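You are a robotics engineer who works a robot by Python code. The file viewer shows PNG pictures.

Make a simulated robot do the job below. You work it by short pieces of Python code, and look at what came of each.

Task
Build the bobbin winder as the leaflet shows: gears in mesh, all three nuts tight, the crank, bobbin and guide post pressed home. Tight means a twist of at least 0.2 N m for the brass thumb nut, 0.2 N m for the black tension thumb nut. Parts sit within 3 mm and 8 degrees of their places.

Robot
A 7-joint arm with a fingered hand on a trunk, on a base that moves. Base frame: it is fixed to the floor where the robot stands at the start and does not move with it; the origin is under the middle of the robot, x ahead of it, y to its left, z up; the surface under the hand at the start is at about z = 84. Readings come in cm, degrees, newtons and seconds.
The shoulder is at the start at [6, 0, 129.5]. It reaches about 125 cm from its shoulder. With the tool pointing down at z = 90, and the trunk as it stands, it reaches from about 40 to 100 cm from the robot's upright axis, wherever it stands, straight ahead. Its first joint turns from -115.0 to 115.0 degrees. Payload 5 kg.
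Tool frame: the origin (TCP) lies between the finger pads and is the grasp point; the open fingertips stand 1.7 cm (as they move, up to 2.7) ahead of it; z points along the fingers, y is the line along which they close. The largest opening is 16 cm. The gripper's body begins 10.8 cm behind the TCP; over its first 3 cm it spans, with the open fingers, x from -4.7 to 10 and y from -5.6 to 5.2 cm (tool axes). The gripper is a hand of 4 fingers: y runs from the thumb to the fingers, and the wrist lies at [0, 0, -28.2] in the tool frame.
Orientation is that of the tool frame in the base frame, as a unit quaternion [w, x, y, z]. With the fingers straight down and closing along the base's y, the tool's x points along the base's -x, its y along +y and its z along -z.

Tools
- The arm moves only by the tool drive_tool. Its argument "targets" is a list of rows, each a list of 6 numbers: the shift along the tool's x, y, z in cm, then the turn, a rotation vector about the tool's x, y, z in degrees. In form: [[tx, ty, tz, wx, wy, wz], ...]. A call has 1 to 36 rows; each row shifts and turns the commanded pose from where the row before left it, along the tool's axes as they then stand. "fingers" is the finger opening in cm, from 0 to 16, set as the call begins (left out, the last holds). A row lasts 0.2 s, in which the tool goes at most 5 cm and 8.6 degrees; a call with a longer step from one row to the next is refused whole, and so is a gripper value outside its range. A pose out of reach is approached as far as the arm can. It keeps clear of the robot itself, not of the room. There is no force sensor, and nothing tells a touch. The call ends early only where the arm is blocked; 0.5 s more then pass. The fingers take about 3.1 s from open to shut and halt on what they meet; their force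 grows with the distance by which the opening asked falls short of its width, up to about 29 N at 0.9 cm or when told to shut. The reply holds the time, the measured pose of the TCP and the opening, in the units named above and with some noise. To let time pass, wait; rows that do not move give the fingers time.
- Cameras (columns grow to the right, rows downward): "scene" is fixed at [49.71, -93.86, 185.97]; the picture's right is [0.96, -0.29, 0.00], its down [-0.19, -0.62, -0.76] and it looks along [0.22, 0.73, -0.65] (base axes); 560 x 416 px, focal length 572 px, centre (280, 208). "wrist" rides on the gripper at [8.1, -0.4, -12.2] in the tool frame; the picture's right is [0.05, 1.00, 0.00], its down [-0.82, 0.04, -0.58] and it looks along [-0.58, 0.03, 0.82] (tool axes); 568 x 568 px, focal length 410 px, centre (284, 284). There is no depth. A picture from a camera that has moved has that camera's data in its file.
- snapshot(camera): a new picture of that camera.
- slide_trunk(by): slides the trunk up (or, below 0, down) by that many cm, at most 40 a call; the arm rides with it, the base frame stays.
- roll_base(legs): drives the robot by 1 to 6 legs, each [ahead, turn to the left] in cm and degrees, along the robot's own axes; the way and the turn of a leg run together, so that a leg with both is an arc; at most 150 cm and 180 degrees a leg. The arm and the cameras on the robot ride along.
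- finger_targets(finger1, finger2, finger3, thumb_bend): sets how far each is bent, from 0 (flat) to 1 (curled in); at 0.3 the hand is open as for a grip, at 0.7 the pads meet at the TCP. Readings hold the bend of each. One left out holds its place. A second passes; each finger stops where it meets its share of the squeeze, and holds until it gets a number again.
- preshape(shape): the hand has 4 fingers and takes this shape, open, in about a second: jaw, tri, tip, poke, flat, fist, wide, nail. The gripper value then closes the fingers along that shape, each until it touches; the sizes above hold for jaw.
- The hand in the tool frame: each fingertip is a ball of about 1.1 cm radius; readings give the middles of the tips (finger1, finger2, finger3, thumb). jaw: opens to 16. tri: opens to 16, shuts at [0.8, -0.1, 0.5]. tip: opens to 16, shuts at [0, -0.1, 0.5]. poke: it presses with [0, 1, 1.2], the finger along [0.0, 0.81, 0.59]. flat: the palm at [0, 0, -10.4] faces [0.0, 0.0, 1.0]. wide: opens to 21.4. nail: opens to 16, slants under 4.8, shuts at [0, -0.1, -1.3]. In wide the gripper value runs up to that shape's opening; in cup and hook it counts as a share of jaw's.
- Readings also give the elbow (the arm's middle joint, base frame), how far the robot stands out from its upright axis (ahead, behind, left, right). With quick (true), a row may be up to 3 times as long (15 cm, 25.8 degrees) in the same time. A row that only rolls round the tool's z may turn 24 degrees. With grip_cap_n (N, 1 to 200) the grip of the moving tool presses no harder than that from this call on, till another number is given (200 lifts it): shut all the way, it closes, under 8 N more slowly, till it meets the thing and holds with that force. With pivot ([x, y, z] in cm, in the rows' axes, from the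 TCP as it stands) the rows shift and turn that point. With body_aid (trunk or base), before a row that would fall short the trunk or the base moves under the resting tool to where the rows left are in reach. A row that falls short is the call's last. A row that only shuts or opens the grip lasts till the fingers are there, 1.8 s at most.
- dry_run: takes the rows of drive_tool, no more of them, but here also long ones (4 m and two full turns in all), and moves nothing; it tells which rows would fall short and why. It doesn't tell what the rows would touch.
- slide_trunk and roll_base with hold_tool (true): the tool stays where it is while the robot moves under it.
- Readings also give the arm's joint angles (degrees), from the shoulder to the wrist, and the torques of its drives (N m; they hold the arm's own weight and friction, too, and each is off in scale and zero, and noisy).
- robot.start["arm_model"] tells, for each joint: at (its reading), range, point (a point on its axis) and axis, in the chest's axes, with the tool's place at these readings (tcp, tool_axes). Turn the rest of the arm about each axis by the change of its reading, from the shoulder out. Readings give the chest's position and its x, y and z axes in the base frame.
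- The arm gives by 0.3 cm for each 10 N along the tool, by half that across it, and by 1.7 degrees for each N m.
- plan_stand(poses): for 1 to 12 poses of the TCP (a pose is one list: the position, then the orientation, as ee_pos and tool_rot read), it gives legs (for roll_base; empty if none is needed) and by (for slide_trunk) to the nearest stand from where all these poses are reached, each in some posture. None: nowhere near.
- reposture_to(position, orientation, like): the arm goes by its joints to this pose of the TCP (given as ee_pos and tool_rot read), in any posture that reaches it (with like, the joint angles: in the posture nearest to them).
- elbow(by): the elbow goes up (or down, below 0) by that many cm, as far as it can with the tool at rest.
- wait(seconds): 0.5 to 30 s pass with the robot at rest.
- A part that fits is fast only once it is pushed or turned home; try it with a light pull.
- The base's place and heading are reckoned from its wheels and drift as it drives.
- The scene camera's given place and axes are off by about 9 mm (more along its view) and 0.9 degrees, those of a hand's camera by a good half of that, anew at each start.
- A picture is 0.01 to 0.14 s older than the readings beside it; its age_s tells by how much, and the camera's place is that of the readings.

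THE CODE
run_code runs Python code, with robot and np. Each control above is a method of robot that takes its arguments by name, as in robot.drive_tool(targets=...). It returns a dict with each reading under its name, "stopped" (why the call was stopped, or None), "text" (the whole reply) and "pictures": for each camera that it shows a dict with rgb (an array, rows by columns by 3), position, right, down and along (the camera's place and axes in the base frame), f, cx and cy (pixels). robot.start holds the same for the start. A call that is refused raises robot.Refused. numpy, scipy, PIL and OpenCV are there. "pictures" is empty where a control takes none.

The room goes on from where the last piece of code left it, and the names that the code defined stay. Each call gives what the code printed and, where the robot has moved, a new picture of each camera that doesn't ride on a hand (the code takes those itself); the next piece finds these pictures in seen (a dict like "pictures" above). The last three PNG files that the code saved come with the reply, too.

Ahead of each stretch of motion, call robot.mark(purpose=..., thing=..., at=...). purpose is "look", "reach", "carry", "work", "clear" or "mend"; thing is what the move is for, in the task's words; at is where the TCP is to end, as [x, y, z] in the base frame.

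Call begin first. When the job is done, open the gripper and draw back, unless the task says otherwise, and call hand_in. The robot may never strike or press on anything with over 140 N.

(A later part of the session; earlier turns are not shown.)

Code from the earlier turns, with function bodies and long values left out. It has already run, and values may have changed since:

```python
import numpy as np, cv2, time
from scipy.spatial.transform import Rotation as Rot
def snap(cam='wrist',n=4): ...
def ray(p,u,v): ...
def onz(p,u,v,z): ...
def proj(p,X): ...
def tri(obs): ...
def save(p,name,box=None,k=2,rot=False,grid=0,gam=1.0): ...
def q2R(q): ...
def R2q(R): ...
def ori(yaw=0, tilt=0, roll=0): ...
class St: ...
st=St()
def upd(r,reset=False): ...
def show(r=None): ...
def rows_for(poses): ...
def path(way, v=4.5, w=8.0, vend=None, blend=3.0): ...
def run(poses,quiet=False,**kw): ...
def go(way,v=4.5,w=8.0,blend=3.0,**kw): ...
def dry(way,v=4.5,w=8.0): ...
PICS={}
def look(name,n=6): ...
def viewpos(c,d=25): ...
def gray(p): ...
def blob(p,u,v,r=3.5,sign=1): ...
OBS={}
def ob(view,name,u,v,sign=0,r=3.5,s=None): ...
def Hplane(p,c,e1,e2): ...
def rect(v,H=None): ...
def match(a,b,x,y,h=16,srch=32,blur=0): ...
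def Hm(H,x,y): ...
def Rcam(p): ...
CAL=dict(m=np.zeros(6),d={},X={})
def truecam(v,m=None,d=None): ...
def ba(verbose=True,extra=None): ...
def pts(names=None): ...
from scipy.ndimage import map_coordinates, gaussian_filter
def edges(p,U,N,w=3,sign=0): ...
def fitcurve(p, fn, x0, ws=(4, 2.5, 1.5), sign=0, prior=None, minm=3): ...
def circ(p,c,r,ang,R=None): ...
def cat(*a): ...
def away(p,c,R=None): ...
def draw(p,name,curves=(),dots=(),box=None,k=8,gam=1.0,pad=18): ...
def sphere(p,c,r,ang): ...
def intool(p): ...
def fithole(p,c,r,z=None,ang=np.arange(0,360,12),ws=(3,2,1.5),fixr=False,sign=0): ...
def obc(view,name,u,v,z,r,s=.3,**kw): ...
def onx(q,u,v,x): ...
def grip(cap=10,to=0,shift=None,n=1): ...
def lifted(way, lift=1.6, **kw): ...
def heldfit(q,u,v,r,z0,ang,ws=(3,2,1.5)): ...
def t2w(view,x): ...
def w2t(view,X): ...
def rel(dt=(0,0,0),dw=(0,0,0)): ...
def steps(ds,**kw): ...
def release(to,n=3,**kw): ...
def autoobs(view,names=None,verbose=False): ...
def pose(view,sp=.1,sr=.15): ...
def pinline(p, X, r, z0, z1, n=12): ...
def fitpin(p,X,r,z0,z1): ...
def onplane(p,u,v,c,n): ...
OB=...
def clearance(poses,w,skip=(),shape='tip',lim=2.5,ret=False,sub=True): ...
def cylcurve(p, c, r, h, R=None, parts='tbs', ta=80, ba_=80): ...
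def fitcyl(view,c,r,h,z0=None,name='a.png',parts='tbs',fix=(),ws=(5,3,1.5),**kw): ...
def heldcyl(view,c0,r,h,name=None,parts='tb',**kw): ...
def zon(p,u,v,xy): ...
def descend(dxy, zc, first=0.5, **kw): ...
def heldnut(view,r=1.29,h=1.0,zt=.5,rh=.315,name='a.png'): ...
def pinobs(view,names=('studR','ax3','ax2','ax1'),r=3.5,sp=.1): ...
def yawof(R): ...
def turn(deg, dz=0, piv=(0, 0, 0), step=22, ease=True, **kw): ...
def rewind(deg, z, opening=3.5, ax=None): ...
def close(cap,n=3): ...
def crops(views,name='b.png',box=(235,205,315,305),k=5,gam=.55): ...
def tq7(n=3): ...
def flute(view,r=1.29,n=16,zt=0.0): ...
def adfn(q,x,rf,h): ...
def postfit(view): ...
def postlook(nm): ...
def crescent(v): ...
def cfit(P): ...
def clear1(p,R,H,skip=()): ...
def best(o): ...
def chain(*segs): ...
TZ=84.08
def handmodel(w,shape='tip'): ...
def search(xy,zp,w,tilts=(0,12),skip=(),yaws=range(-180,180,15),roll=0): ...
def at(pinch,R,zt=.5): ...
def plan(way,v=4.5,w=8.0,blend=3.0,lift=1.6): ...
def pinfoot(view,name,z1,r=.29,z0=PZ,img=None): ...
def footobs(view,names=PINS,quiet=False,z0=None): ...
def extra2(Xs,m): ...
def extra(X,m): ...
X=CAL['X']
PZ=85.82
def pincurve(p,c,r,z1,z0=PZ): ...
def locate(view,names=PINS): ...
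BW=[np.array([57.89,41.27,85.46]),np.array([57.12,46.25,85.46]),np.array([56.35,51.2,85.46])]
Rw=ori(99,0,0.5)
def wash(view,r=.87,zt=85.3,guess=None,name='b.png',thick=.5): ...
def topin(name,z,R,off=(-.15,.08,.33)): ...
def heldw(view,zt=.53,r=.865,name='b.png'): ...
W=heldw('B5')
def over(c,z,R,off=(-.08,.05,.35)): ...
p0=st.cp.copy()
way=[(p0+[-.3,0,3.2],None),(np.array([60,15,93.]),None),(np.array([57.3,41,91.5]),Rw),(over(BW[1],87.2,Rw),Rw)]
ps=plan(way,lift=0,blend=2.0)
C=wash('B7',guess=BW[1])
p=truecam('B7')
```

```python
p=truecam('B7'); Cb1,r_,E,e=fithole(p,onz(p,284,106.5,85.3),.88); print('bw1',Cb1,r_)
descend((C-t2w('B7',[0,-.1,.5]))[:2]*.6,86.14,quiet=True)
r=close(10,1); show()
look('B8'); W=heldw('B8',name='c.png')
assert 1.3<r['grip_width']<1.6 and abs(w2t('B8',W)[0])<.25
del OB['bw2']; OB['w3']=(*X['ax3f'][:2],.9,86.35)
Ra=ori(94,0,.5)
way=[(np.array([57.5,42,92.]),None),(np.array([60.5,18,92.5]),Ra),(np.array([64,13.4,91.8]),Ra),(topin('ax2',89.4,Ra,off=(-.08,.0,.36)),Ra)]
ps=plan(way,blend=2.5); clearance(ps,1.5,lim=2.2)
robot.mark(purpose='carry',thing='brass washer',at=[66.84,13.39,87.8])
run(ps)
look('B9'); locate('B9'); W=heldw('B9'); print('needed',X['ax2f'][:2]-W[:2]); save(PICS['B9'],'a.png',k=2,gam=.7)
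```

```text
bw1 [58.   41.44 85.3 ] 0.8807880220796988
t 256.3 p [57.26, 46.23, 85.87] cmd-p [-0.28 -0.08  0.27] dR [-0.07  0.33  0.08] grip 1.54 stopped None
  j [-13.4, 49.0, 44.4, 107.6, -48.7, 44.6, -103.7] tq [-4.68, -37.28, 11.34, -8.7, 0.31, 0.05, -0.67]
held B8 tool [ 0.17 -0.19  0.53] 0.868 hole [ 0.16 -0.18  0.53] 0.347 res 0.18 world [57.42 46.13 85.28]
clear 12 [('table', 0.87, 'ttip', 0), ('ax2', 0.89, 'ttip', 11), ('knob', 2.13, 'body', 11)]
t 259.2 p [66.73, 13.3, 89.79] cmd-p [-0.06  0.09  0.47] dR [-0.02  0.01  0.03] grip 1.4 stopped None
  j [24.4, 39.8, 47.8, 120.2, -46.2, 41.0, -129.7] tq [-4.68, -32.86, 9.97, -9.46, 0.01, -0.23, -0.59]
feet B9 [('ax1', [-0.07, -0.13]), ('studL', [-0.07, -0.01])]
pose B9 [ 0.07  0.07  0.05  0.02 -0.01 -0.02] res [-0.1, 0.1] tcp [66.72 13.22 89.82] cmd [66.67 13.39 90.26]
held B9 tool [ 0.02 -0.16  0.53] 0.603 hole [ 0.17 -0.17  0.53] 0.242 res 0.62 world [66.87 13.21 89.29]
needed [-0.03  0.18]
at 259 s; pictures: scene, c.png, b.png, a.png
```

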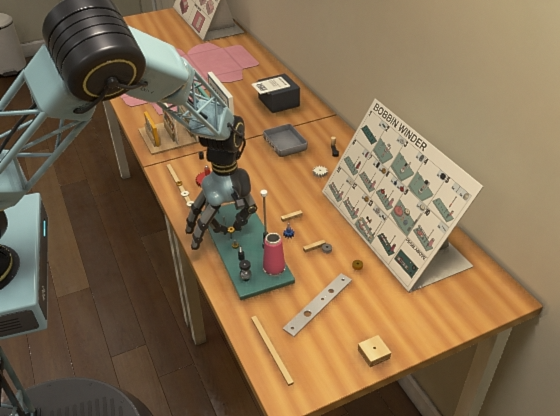

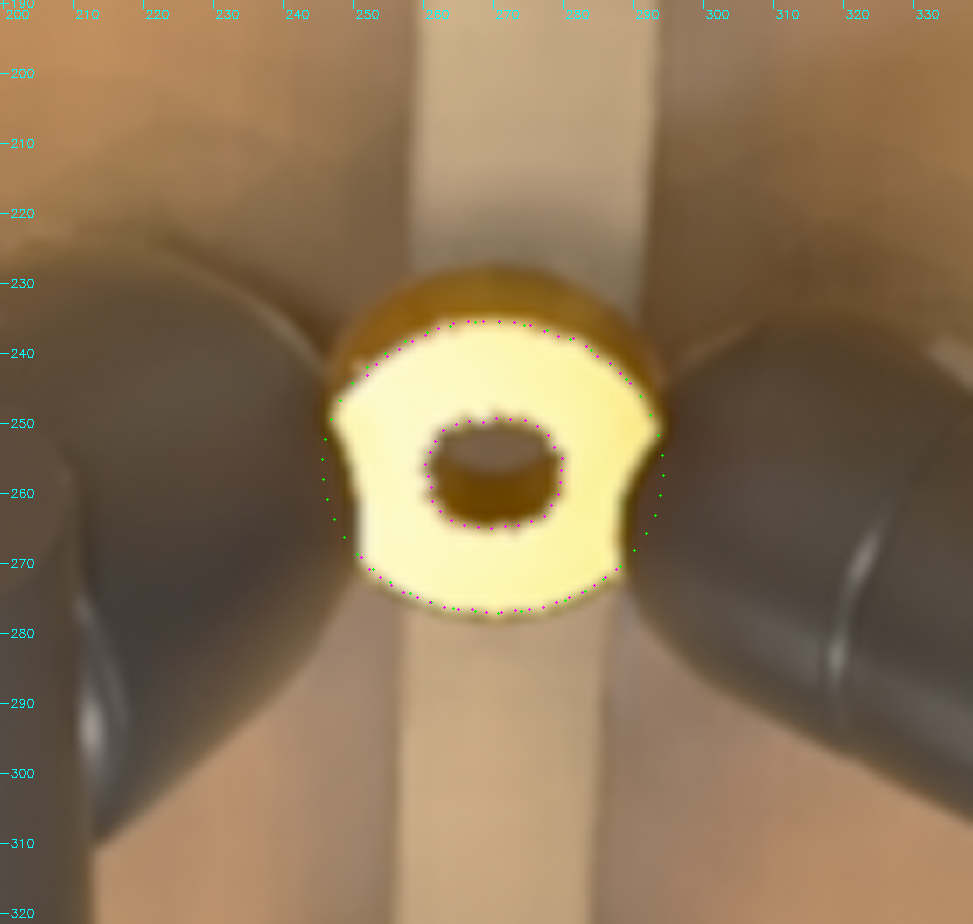

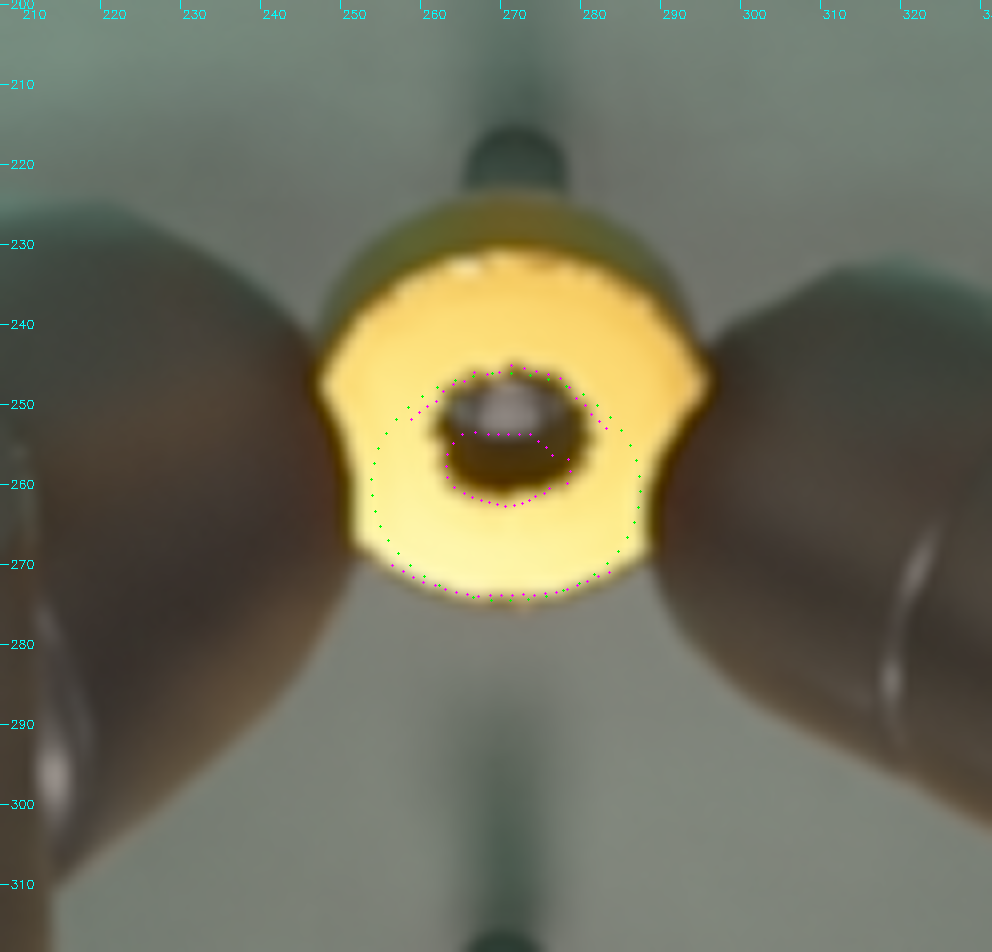

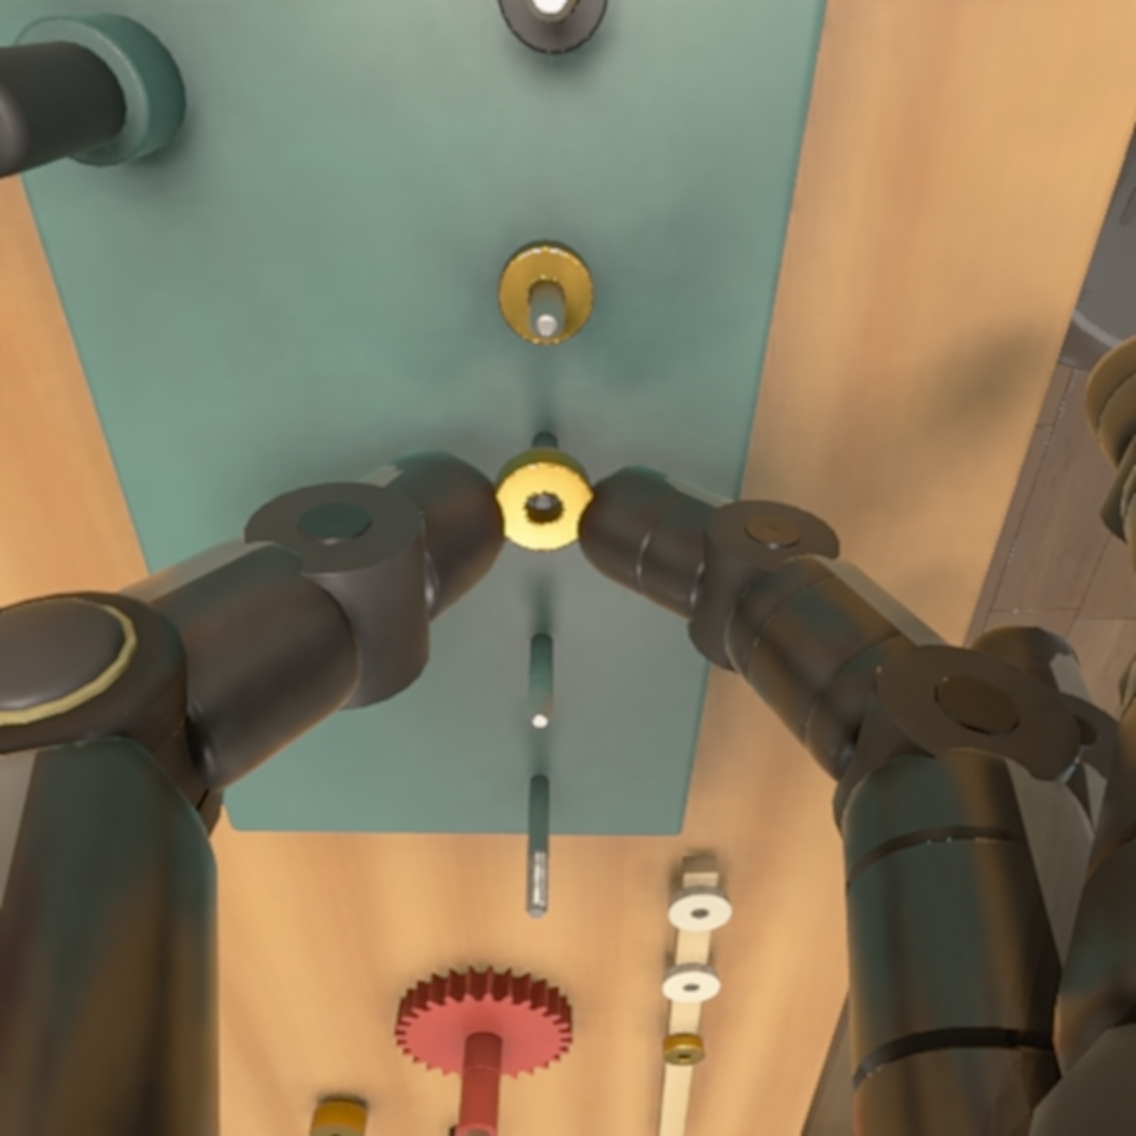

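```python
def heldw(view,zt=.53,r=.87,name='b.png',rh=.34):
    q=intool(PICS[view]); ang=np.r_[np.arange(-50,51,5),180+np.arange(-40,41,5)]
    g=gaussian_filter(gray(q),.8); bst=None
    for dv in np.arange(-16,12,1.):
        for du in (-3,0,3):
            c=onz(q,271+du,263+dv,zt); U,N=circ(q,c,r,ang); Uh,Nh=circ(q,c,rh,np.arange(0,360,20))
            sm=lambda P:map_coordinates(g,[P[:,1],P[:,0]],order=1)
            s=np.mean(sm(U-1.5*N)-sm(U+1.5*N))+np.mean(sm(Uh+1.5*Nh)-sm(Uh-1.5*Nh))
            if bst is None or s>bst[0]: bst=(s,c)
    C,rr,E,res=fithole(q,bst[1],r,ang=ang,ws=(3,2,1.5)); Ch,rh_,Eh,resh=fithole(q,C,rh,ws=(2,1.5))
    W=t2w(view,C); print('held',view,'tool',C,round(rr,3),'hole',Ch,round(rh_,3),'res',round(res,2),'world',W)
    if name: draw(q,name,[circ(q,C,rr,np.arange(0,360,8))[0]],[E,Eh],k=8,pad=45,gam=.7)
    return W
heldw('B9',name=None)
look('B10',3); pinobs('B10',['ax3','ax1']); locate('B10'); W=heldw('B10',name='a.png'); d=X['ax2f'][:2]-W[:2]; print('needed',d)
assert np.linalg.norm(d)<.7 and w2t('B10',W)[0]<.55
descend(d*.85,st.cp[2]-1.25,grip_cap_n=6)
look('B11',3); locate('B11'); W=heldw('B11'); print('needed',X['ax2f'][:2]-W[:2])
```

```text
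held B9 tool [ 0.32 -0.16  0.53] 0.882 hole [ 0.31 -0.14  0.53] 0.346 res 0.25 world [66.89 12.91 89.29]
pose B10 [ 0.03  0.23 -0.18 -0.06 -0.   -0.05] res [0.1, 0.4, -0.2, -0.5] tcp [66.68 13.38 89.59] cmd [66.67 13.39 90.26]
feet B10 [('ax1', [-0.02, -0.05]), ('studL', [-0.01, -0.0])]
pose B10 [ 0.04  0.22 -0.14 -0.01 -0.03 -0.09] res [0.2, 0.3, 0.0, -1.0, -0.2, 0.3] tcp [66.69 13.37 89.63] cmd [66.67 13.39 90.26]
held B10 tool [ 0.32 -0.16  0.53] 0.882 hole [ 0.31 -0.14  0.53] 0.346 res 0.27 world [66.86 13.06 89.1 ]
needed [-0.02  0.33]
t 260.3 p [66.66, 13.62, 88.63] cmd-p [-0.01  0.05  0.38] dR [ 0.14  0.18 -0.13] grip 1.22 stopped None
  j [22.9, 40.7, 46.5, 120.3, -47.6, 39.9, -128.2] tq [-3.88, -34.19, 10.63, -9.13, 0.09, -0.16, -0.45]
feet B11 [('ax2', [0.03, 0.02]), ('ax1', [0.02, 0.0]), ('studL', [0.01, 0.12])]
pose B11 [-0.02 -0.03  0.02  0.01  0.   -0.03] res [0.1, -0.1, -0.1, 0.1] tcp [66.68 13.67 88.57] cmd [66.65 13.67 89.01]
held B11 tool [0.75 0.02 0.53] 0.838 hole [ 0.69 -0.11  0.53] 0.338 res 0.94 world [66.71 12.91 88.05]
needed [0.14 0.48]
at 261 s; pictures: scene, a.png, b.png
```

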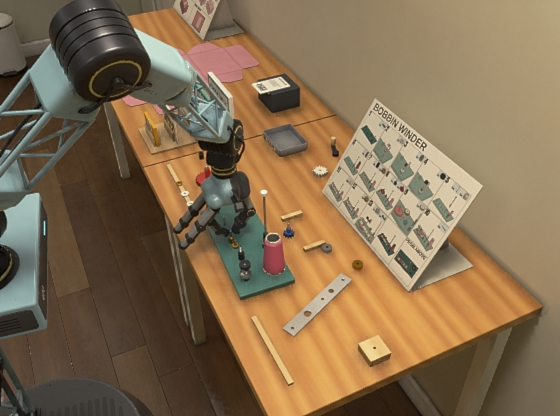

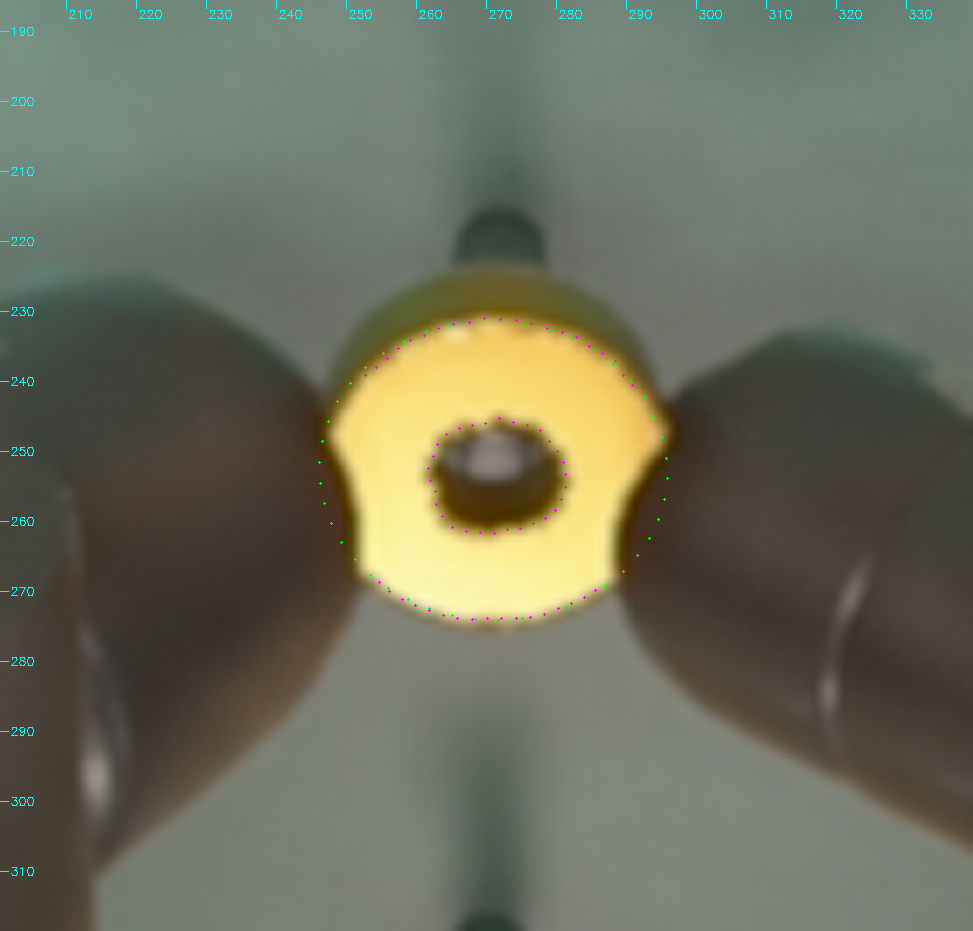

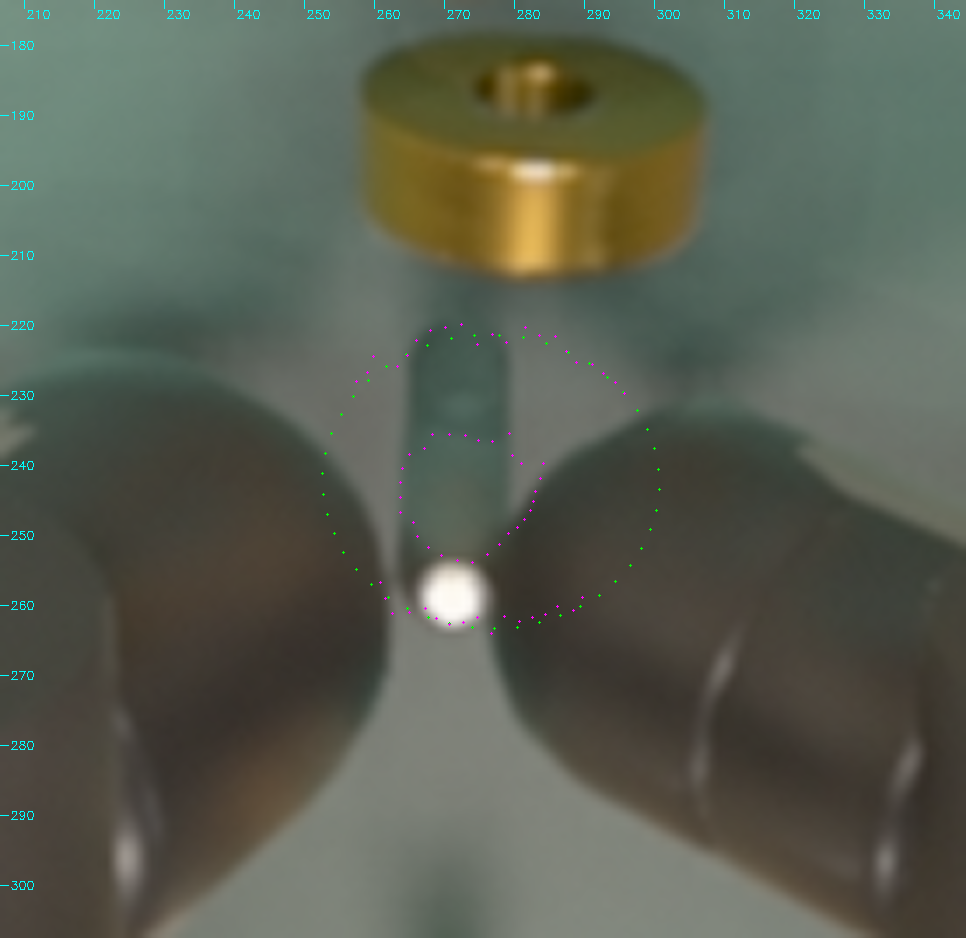

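```python
look('B12'); pinobs('B12',['ax2','ax1']); locate('B12'); show(); print(st.r['fingertips'])
save(PICS['B12'],'a.png',k=2,gam=.7); save(PICS['B12'],'b.png',(225,90,335,280),k=6,grid=10,gam=.6)
S3=snap('scene',8); save(S3,'c.png',(205,205,275,285),k=12)
```

```text
pose B12 [-0.03 -0.08 -0.04  0.    0.   -0.04] res [0.2, -0.1, -0.2, 0.0] tcp [66.68 13.62 88.51] cmd [66.65 13.67 89.01]
feet B12 [('ax2', [0.0, -0.07]), ('ax1', [-0.0, -0.11]), ('studL', [-0.01, -0.0])]
pose B12 [-0.03 -0.01 -0.08  0.16 -0.   -0.06] res [0.3, -1.1, -0.1, -0.7, -0.0, 0.4, -0.2, 0.8] tcp [66.67 13.69 88.48] cmd [66.65 13.67 89.01]
t 260.3 p [66.66, 13.62, 88.63] cmd-p [-0.01  0.05  0.38] dR [ 0.14  0.18 -0.13] grip 1.22 stopped None
  j [22.9, 40.7, 46.5, 120.3, -47.6, 39.9, -128.2] tq [-3.88, -34.19, 10.63, -9.13, 0.09, -0.16, -0.45]
[[2.94, 12.14, -1.1], [-0.01, 1.3, 0.58], [-3.02, 12.2, -1.13], [-0.07, -1.9, 0.29]]
at 261 s; pictures: a.png, b.png, c.png
```

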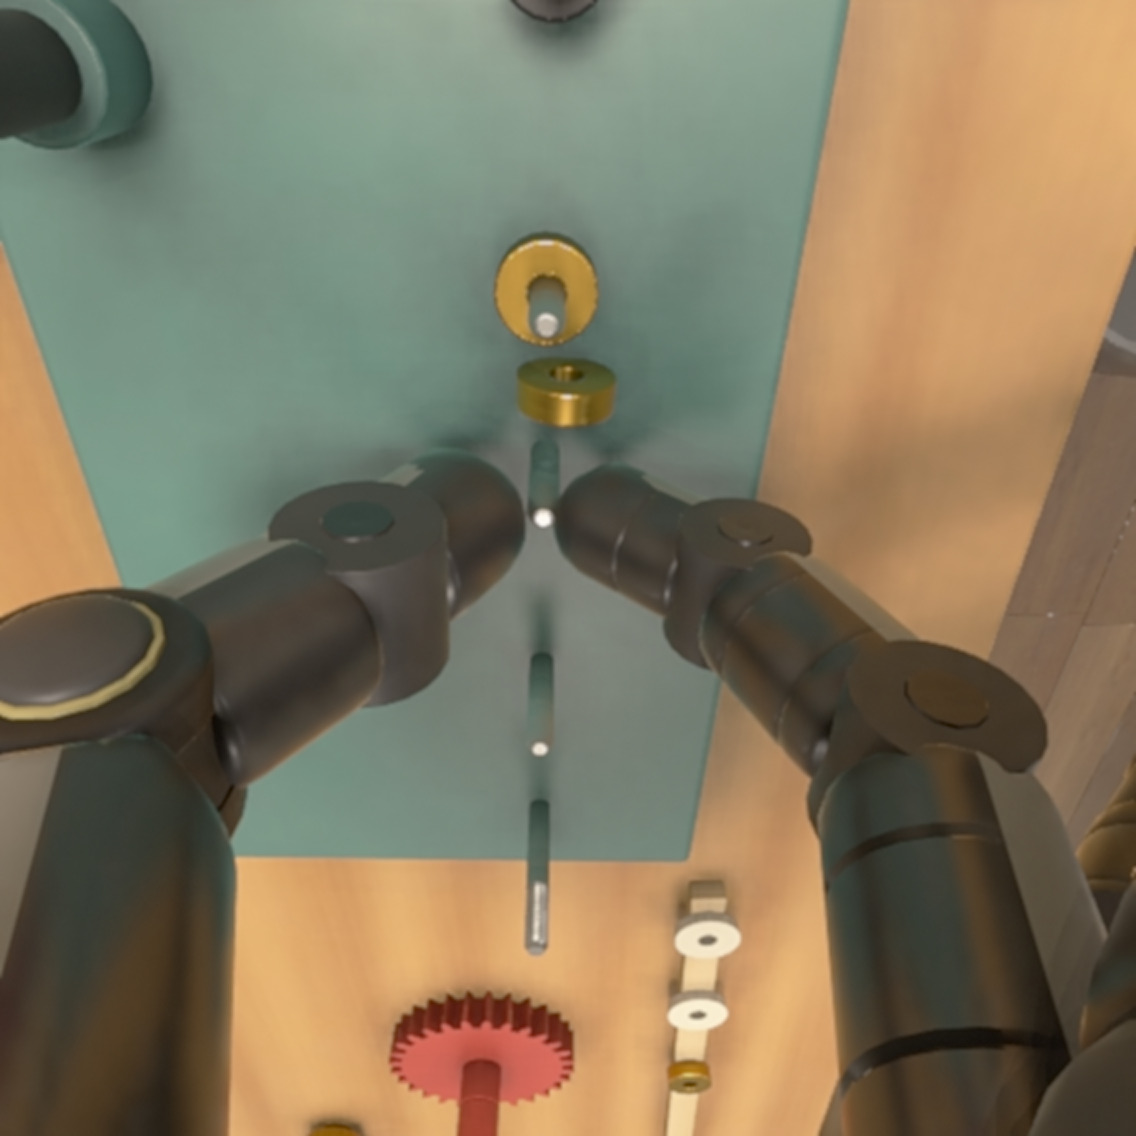

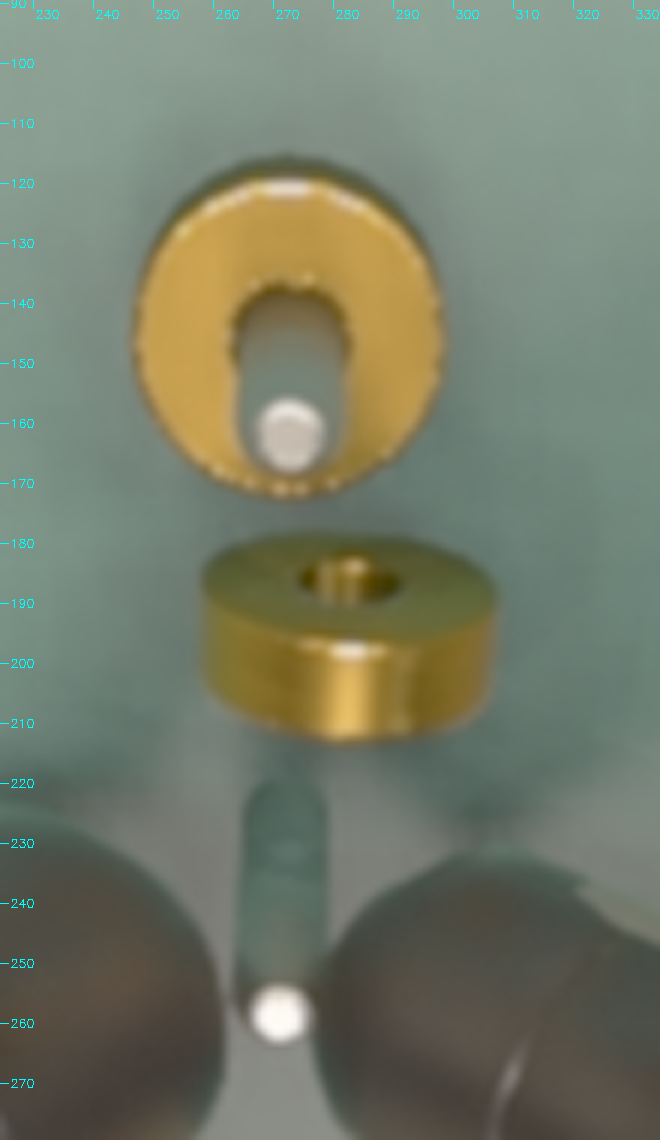

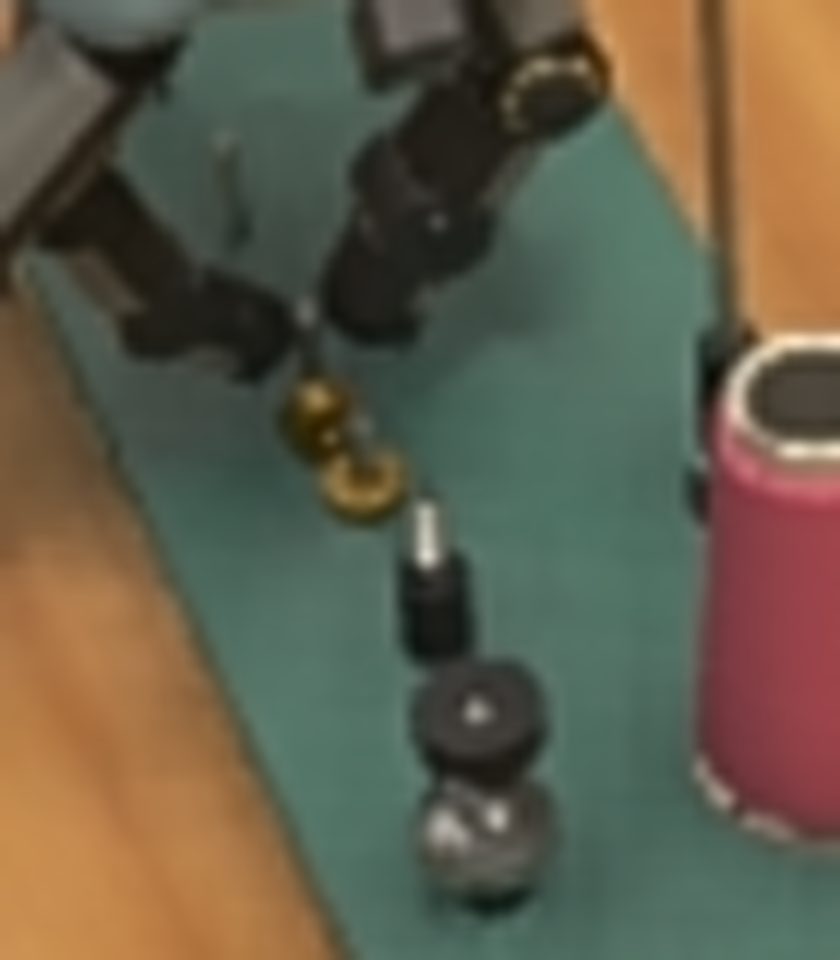

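```python
crops(['H2','H4','H6'],'a.png',box=(190,215,360,345),k=3,gam=.5)
crops(['H7','H9','H10'],'b.png',box=(190,215,360,345),k=3,gam=.5)
p=truecam('B12')
print('table edge',onz(p,500,290,TZ),onz(p,545,100,TZ),'plate edge',onz(p,385,200,85.7))
# the standing washer: axis level, centre one radius over the plate
def wf(x,p=p):
    R=Rot.from_euler('z',x[2],degrees=True)*Rot.from_euler('x',90,degrees=True); c=np.array([x[0],x[1],PZ+x[3]]); ax=R.apply([0,0,1.])
    a=c+ax*x[4]/2; b=c-ax*x[4]/2
    return cat(circ(p,a,x[3],np.arange(0,360,10),R),circ(p,b,x[3],np.arange(10,171,10),R))
c0=onz(p,282.5,196,PZ+.88); print(c0)
xw,E,res=fitcurve(p,wf,[c0[0],c0[1],4,.88,.6],ws=(3,2,1.5),minm=1.5); print(xw,res)
draw(p,'c.png',[wf(xw)[0]],[E],k=10,gam=.6)
```

```text
table edge [55.15 16.45 84.08] [57.25  7.86 84.08] plate edge [62.64 11.82 85.7 ]
[66.64 11.71 86.7 ]
[66.65 11.65  3.7   0.87  0.57] 0.19010872885045663
at 261 s; pictures: a.png, b.png, c.png
```

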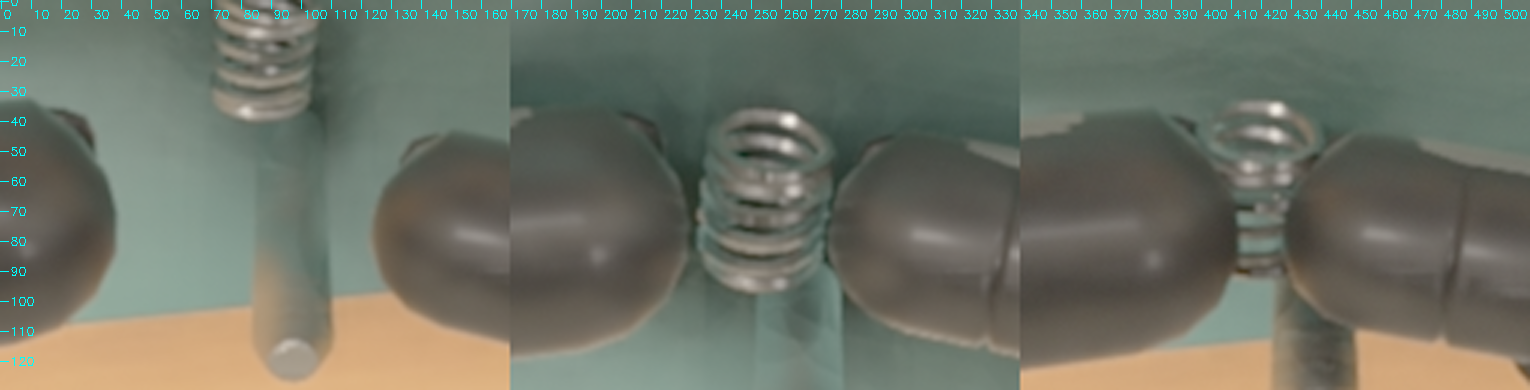

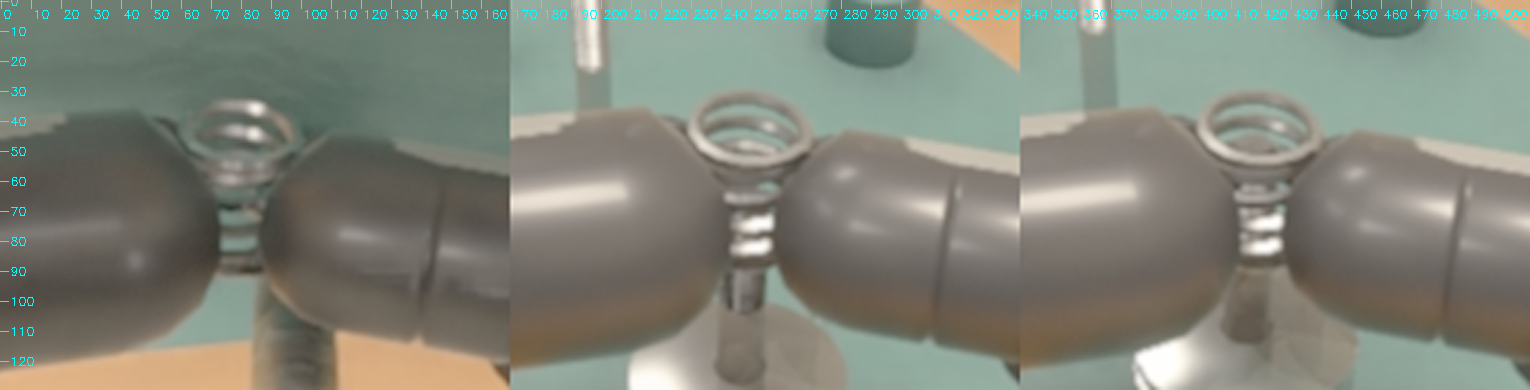

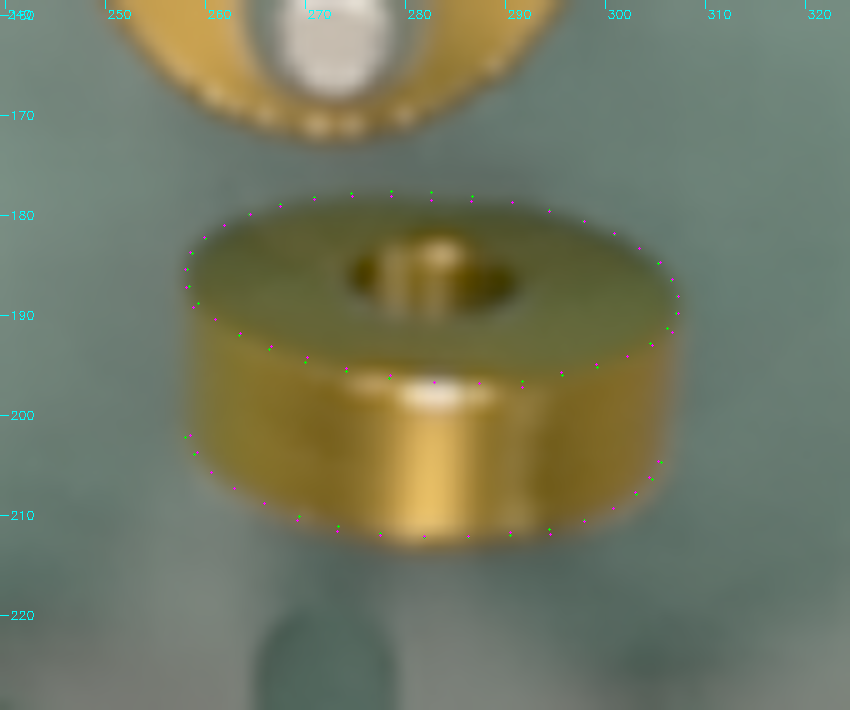

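```python
cw=np.array([xw[0],xw[1],PZ+.87]); Rp=ori(93.7,-18,1.5)
off=st.cp-t2w('B12',[0,0,0]); print(off); off=np.array([-.02,.0,.42])
def pinchpose(c,R,off): return np.array(c,float)-R.apply([0,-.12,.5])+off
way=[(pinchpose([*cw[:2],87.9],Rp,off),Rp),(pinchpose([*cw[:2],87.22],Rp,off),Rp)]
ps=path(way,1.0,6,blend=.4); clearance(ps,2.7,lim=1.6); print(len(ps))
robot.mark(purpose='mend',thing='brass washer',at=ps[-1][0].tolist())
release(2.7,2)
run(ps)
look('B13'); pinobs('B13',['ax2','ax1']); locate('B13',['ax2','ax1']); p=truecam('B13')
xw2,E,res=fitcurve(p,lambda x:wf(x,p),xw,ws=(5,3,1.5),minm=1.5); print(xw2,res,'pinch',t2w('B13',[0,-.12,.5]))
save(PICS['B13'],'a.png',k=2,gam=.7); draw(p,'b.png',[wf(xw2,p)[0]],[E],k=8,gam=.6,pad=40)
```

```text
[-0.02 -0.02  0.53]
clear 5 [('plate', 0.75, 'ttip', 4), ('ax2', 0.88, 'ttip', 1), ('w3', 0.93, 'ttip', 4), ('ax3', 1.09, 'ttip', 4)]
5
t 263.2 p [66.74, 11.7, 87.9] cmd-p [-0.22  0.1   0.22] dR [-0.06  0.36  0.12] grip 2.63 stopped None
  j [9.0, 40.6, 37.3, 117.6, -54.6, 51.9, -117.0] tq [-4.45, -32.5, 8.06, -7.84, 0.02, -0.16, -0.67]
pose B13 [-0.04  0.15 -0.27 -0.1  -0.01  0.  ] res [0.0, 0.7, -0.0, -0.6] tcp [66.61 11.86 87.63] cmd [66.52 11.8  88.12]
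feet B13 [('ax2', [-0.02, 0.07]), ('ax1', [-0.01, -0.06])]
pose B13 [-0.03  0.04 -0.1  -0.05 -0.04 -0.  ] res [0.2, 1.6, 0.1, -1.6, -0.1, -0.6, -0.1, 0.6] tcp [66.62 11.75 87.8 ] cmd [66.52 11.8  88.12]
[66.64 11.7   3.66  0.87  0.58] 0.1537925824904382 pinch [66.74 11.61 87.32]
at 263 s; pictures: scene, a.png, b.png
```

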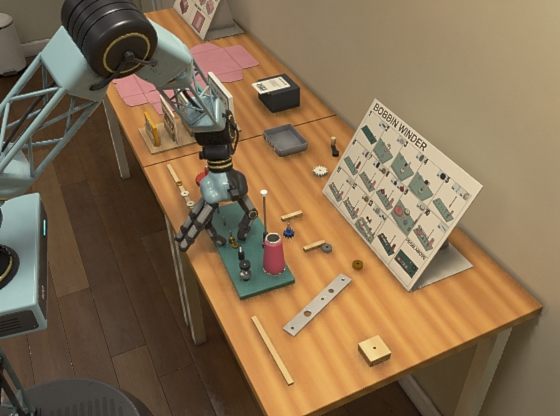

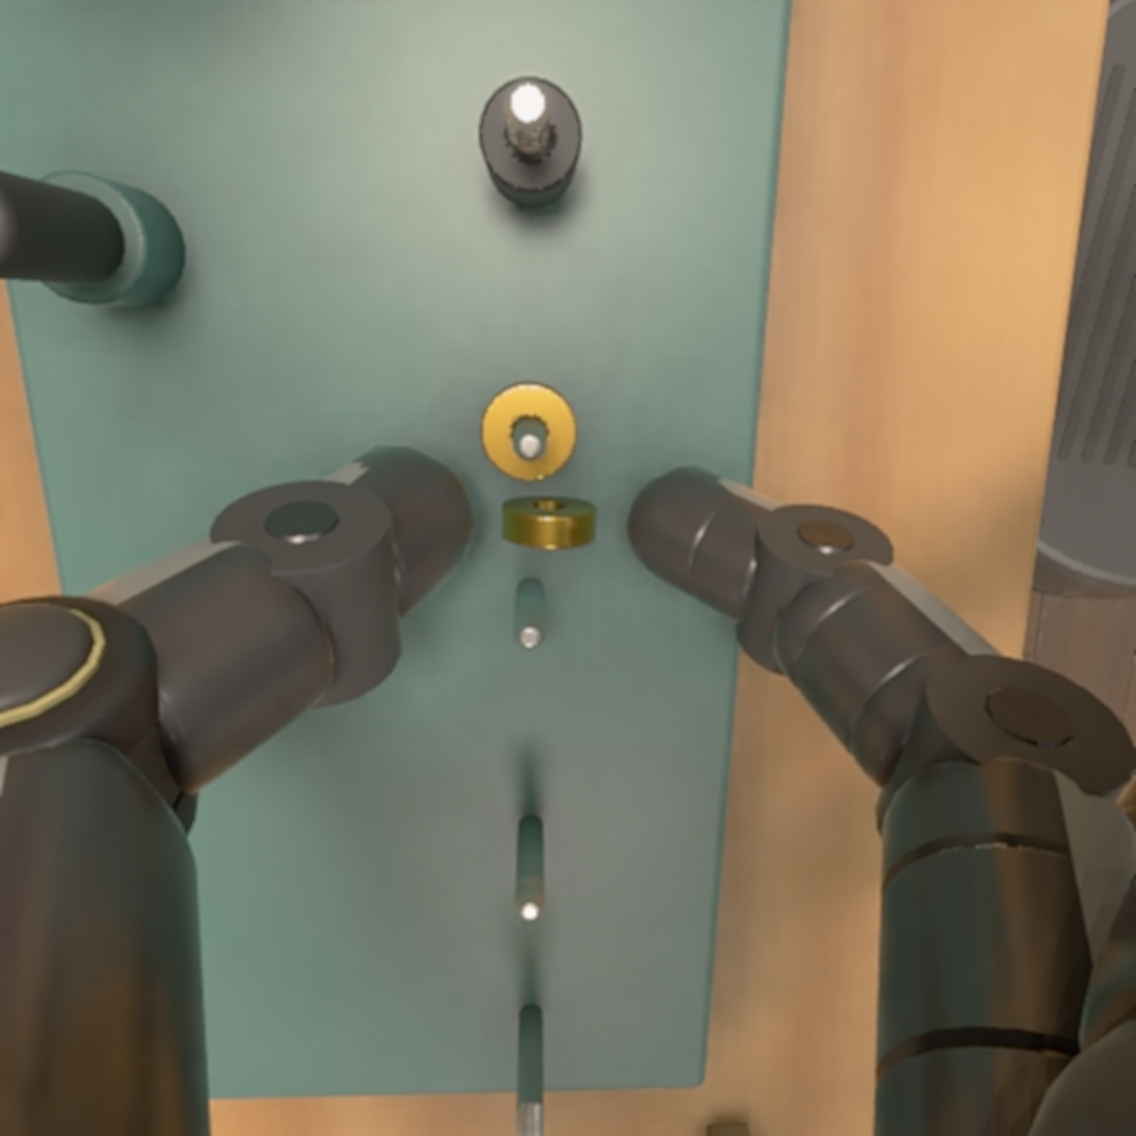

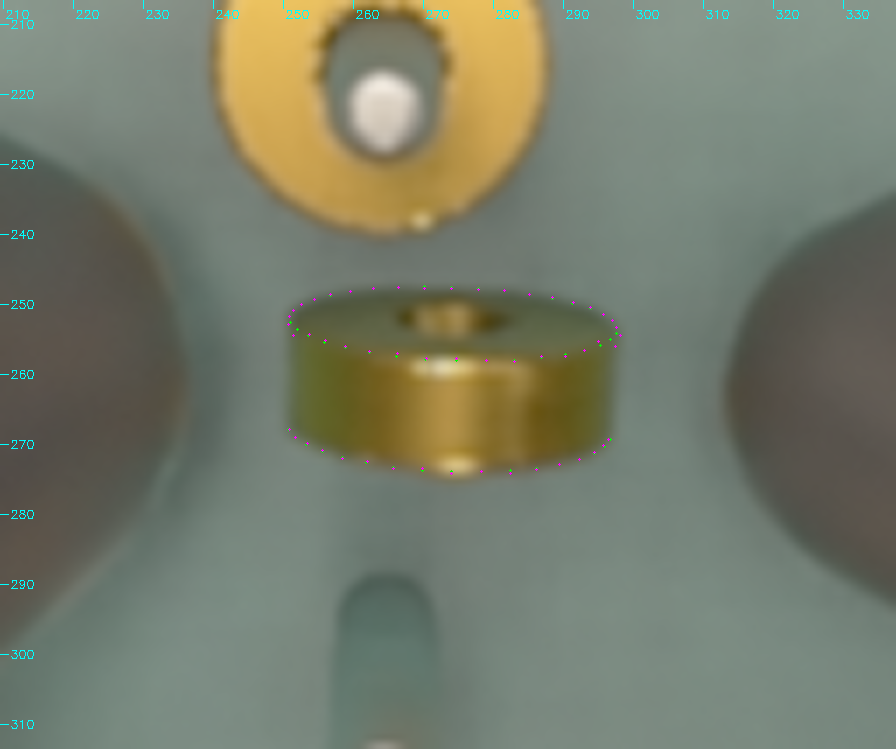

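```python
steps([[0,.06,-.2],[0,0,-.15]],quiet=True)
r=close(6,1); show(); print(r['fingertips'])
look('B14',3); q=intool(PICS['B14']); p=truecam('B14')
xw3,E,res=fitcurve(p,lambda x:wf(x,p),xw2,ws=(5,3,1.5),minm=1.5); print(xw3,res,'pinch',t2w('B14',[0,-.12,.5]))
draw(p,'b.png',[wf(xw3,p)[0]],[E],k=8,gam=.6,pad=40)
Rq=ori(94,22,3)
p0=st.cp.copy(); z0=p0[2]
e_=pinchpose([66.55,16.5,87.1],Rq,np.array([-.1,.05,.35]))
way=[(p0+[0,0,2.75],None),(np.array([e_[0],e_[1],z0+2.75]),ori(94,10,2.5)),(e_,Rq)]
ps=path(way,1.3,8,blend=.35); clearance(ps,1.5,lim=1.6); print(np.round([p for p,R in ps],2))
```

```text
t 265.6 p [66.79, 11.87, 87.82] cmd-p [-0.27 -0.01 -0.05] dR [0.08 0.84 0.05] grip 1.0 stopped None
  j [8.7, 40.5, 37.1, 117.7, -55.0, 51.6, -116.4] tq [-3.47, -28.25, 7.41, -6.01, 0.94, 0.03, -0.71]
[[2.95, 10.8, -0.18], [0.01, 1.06, 0.54], [-3.04, 11.24, -0.51], [-0.04, -2.2, 0.34]]
[66.61 11.7  15.32  0.82  0.61] 0.6204240656129765 pinch [66.85 11.68 87.27]
clear 9 [('plate', 0.53, 'ttip', 8), ('ax3', 0.69, 'ttip', 0), ('knob', 0.74, 'body', 8), ('ax2', 0.76, 'ttip', 0), ('w3', 0.84, 'ttip', 0), ('post', 0.86, 'body', 8), ('ax1', 1.5, 'ttip', 8)]
[[66.52 11.86 88.4 ]
 [66.52 11.86 89.67]
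 [66.5  12.34 90.52]
 [66.46 13.6  90.52]
 [66.42 14.85 90.52]
 [66.38 16.09 90.51]
 [66.37 16.35 89.44]
 [66.37 16.35 88.43]
 [66.37 16.35 87.92]]
at 266 s; pictures: scene, b.png
```

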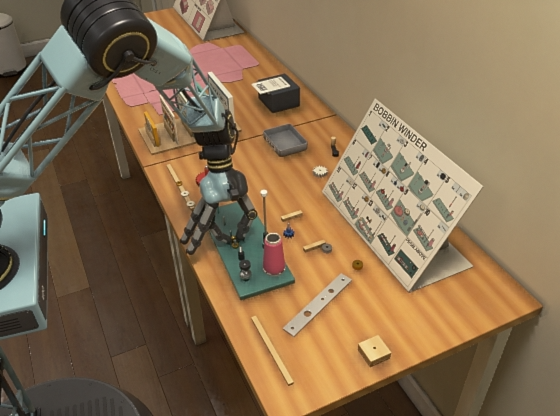

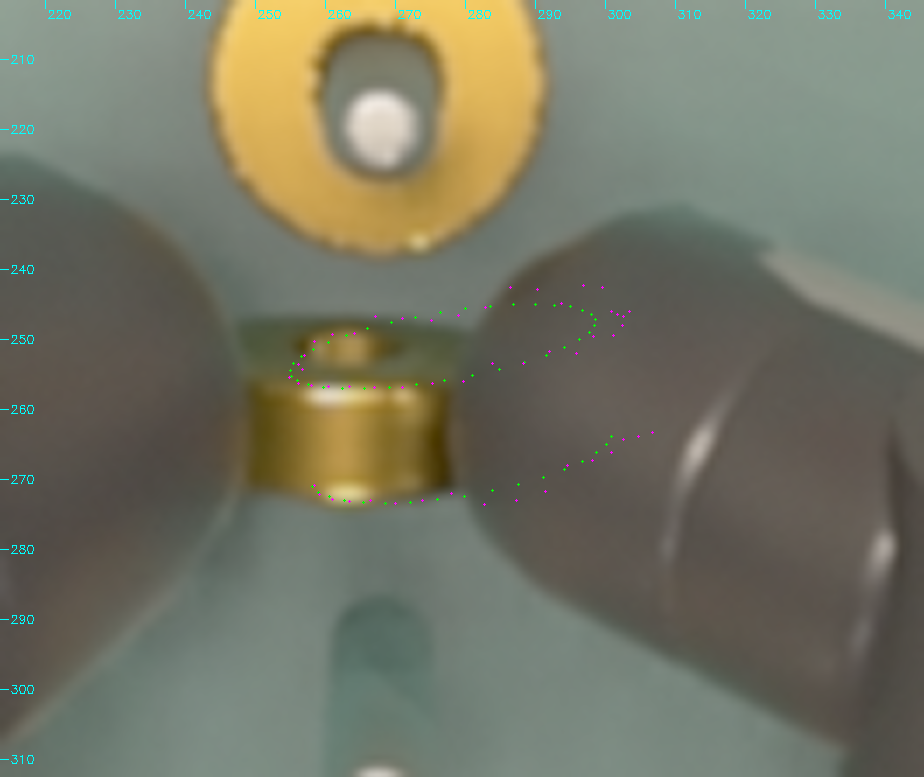

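```python
look('B15',8)
for v in ('B13','B15'):
    p=truecam(v)
    for k in [k for k in OBS if k[0]==v]: del OBS[k]
    CAL['d'][v]=np.zeros(6)
    locate(v,['ax2','ax1']); pinobs(v,['studR'],r=7); print(t2w(v,[0,0,0]),PICS[v]['tp'])
    print([t2w(v,t) for t in PICS[v]['tips']])
S3=snap('scene',10); save(S3,'c.png',(180,205,270,285),k=11,gam=.7); save(PICS['B15'],'a.png',(120,150,450,360),k=3,gam=.55)
```

```text
feet B13 [('ax2', [0.02, 0.02]), ('ax1', [0.02, -0.0])]
pose B13 [-0.02 -0.02  0.03  0.02  0.   -0.  ] res [0.0, -0.1, -0.0, 0.1] tcp [66.63 11.69 87.93] cmd [66.52 11.8  88.12]
pose B13 [-0.02 -0.02  0.03  0.02  0.   -0.  ] res [0.0, -0.1, -0.0, 0.1] tcp [66.63 11.69 87.93] cmd [66.52 11.8  88.12]
[66.63 11.69 87.93] [66.74 11.7  87.9 ]
[array([54.4 ,  8.6 , 90.48]), array([64.25, 11.4 , 87.4 ]), array([54.11, 14.37, 88.61]), array([69.25, 11.62, 87.45])]
feet B15 [('ax2', [-0.01, -0.01]), ('ax1', [-0.01, -0.06])]
pose B15 [ 0.01 -0.01  0.09  0.04  0.   -0.  ] res [0.0, -0.2, -0.0, 0.2] tcp [66.74 11.81 87.83] cmd [66.52 11.86 87.77]
pose B15 [ 0.01 -0.01  0.09  0.04  0.   -0.  ] res [0.0, -0.2, -0.0, 0.2] tcp [66.74 11.81 87.83] cmd [66.52 11.86 87.77]
[66.74 11.81 87.83] [66.79 11.87 87.82]
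[array([56.11,  8.5 , 89.03]), array([65.69, 11.58, 87.33]), array([55.35, 14.26, 87.48]), array([68.94, 11.86, 87.48])]
at 266 s; pictures: c.png, a.png
```

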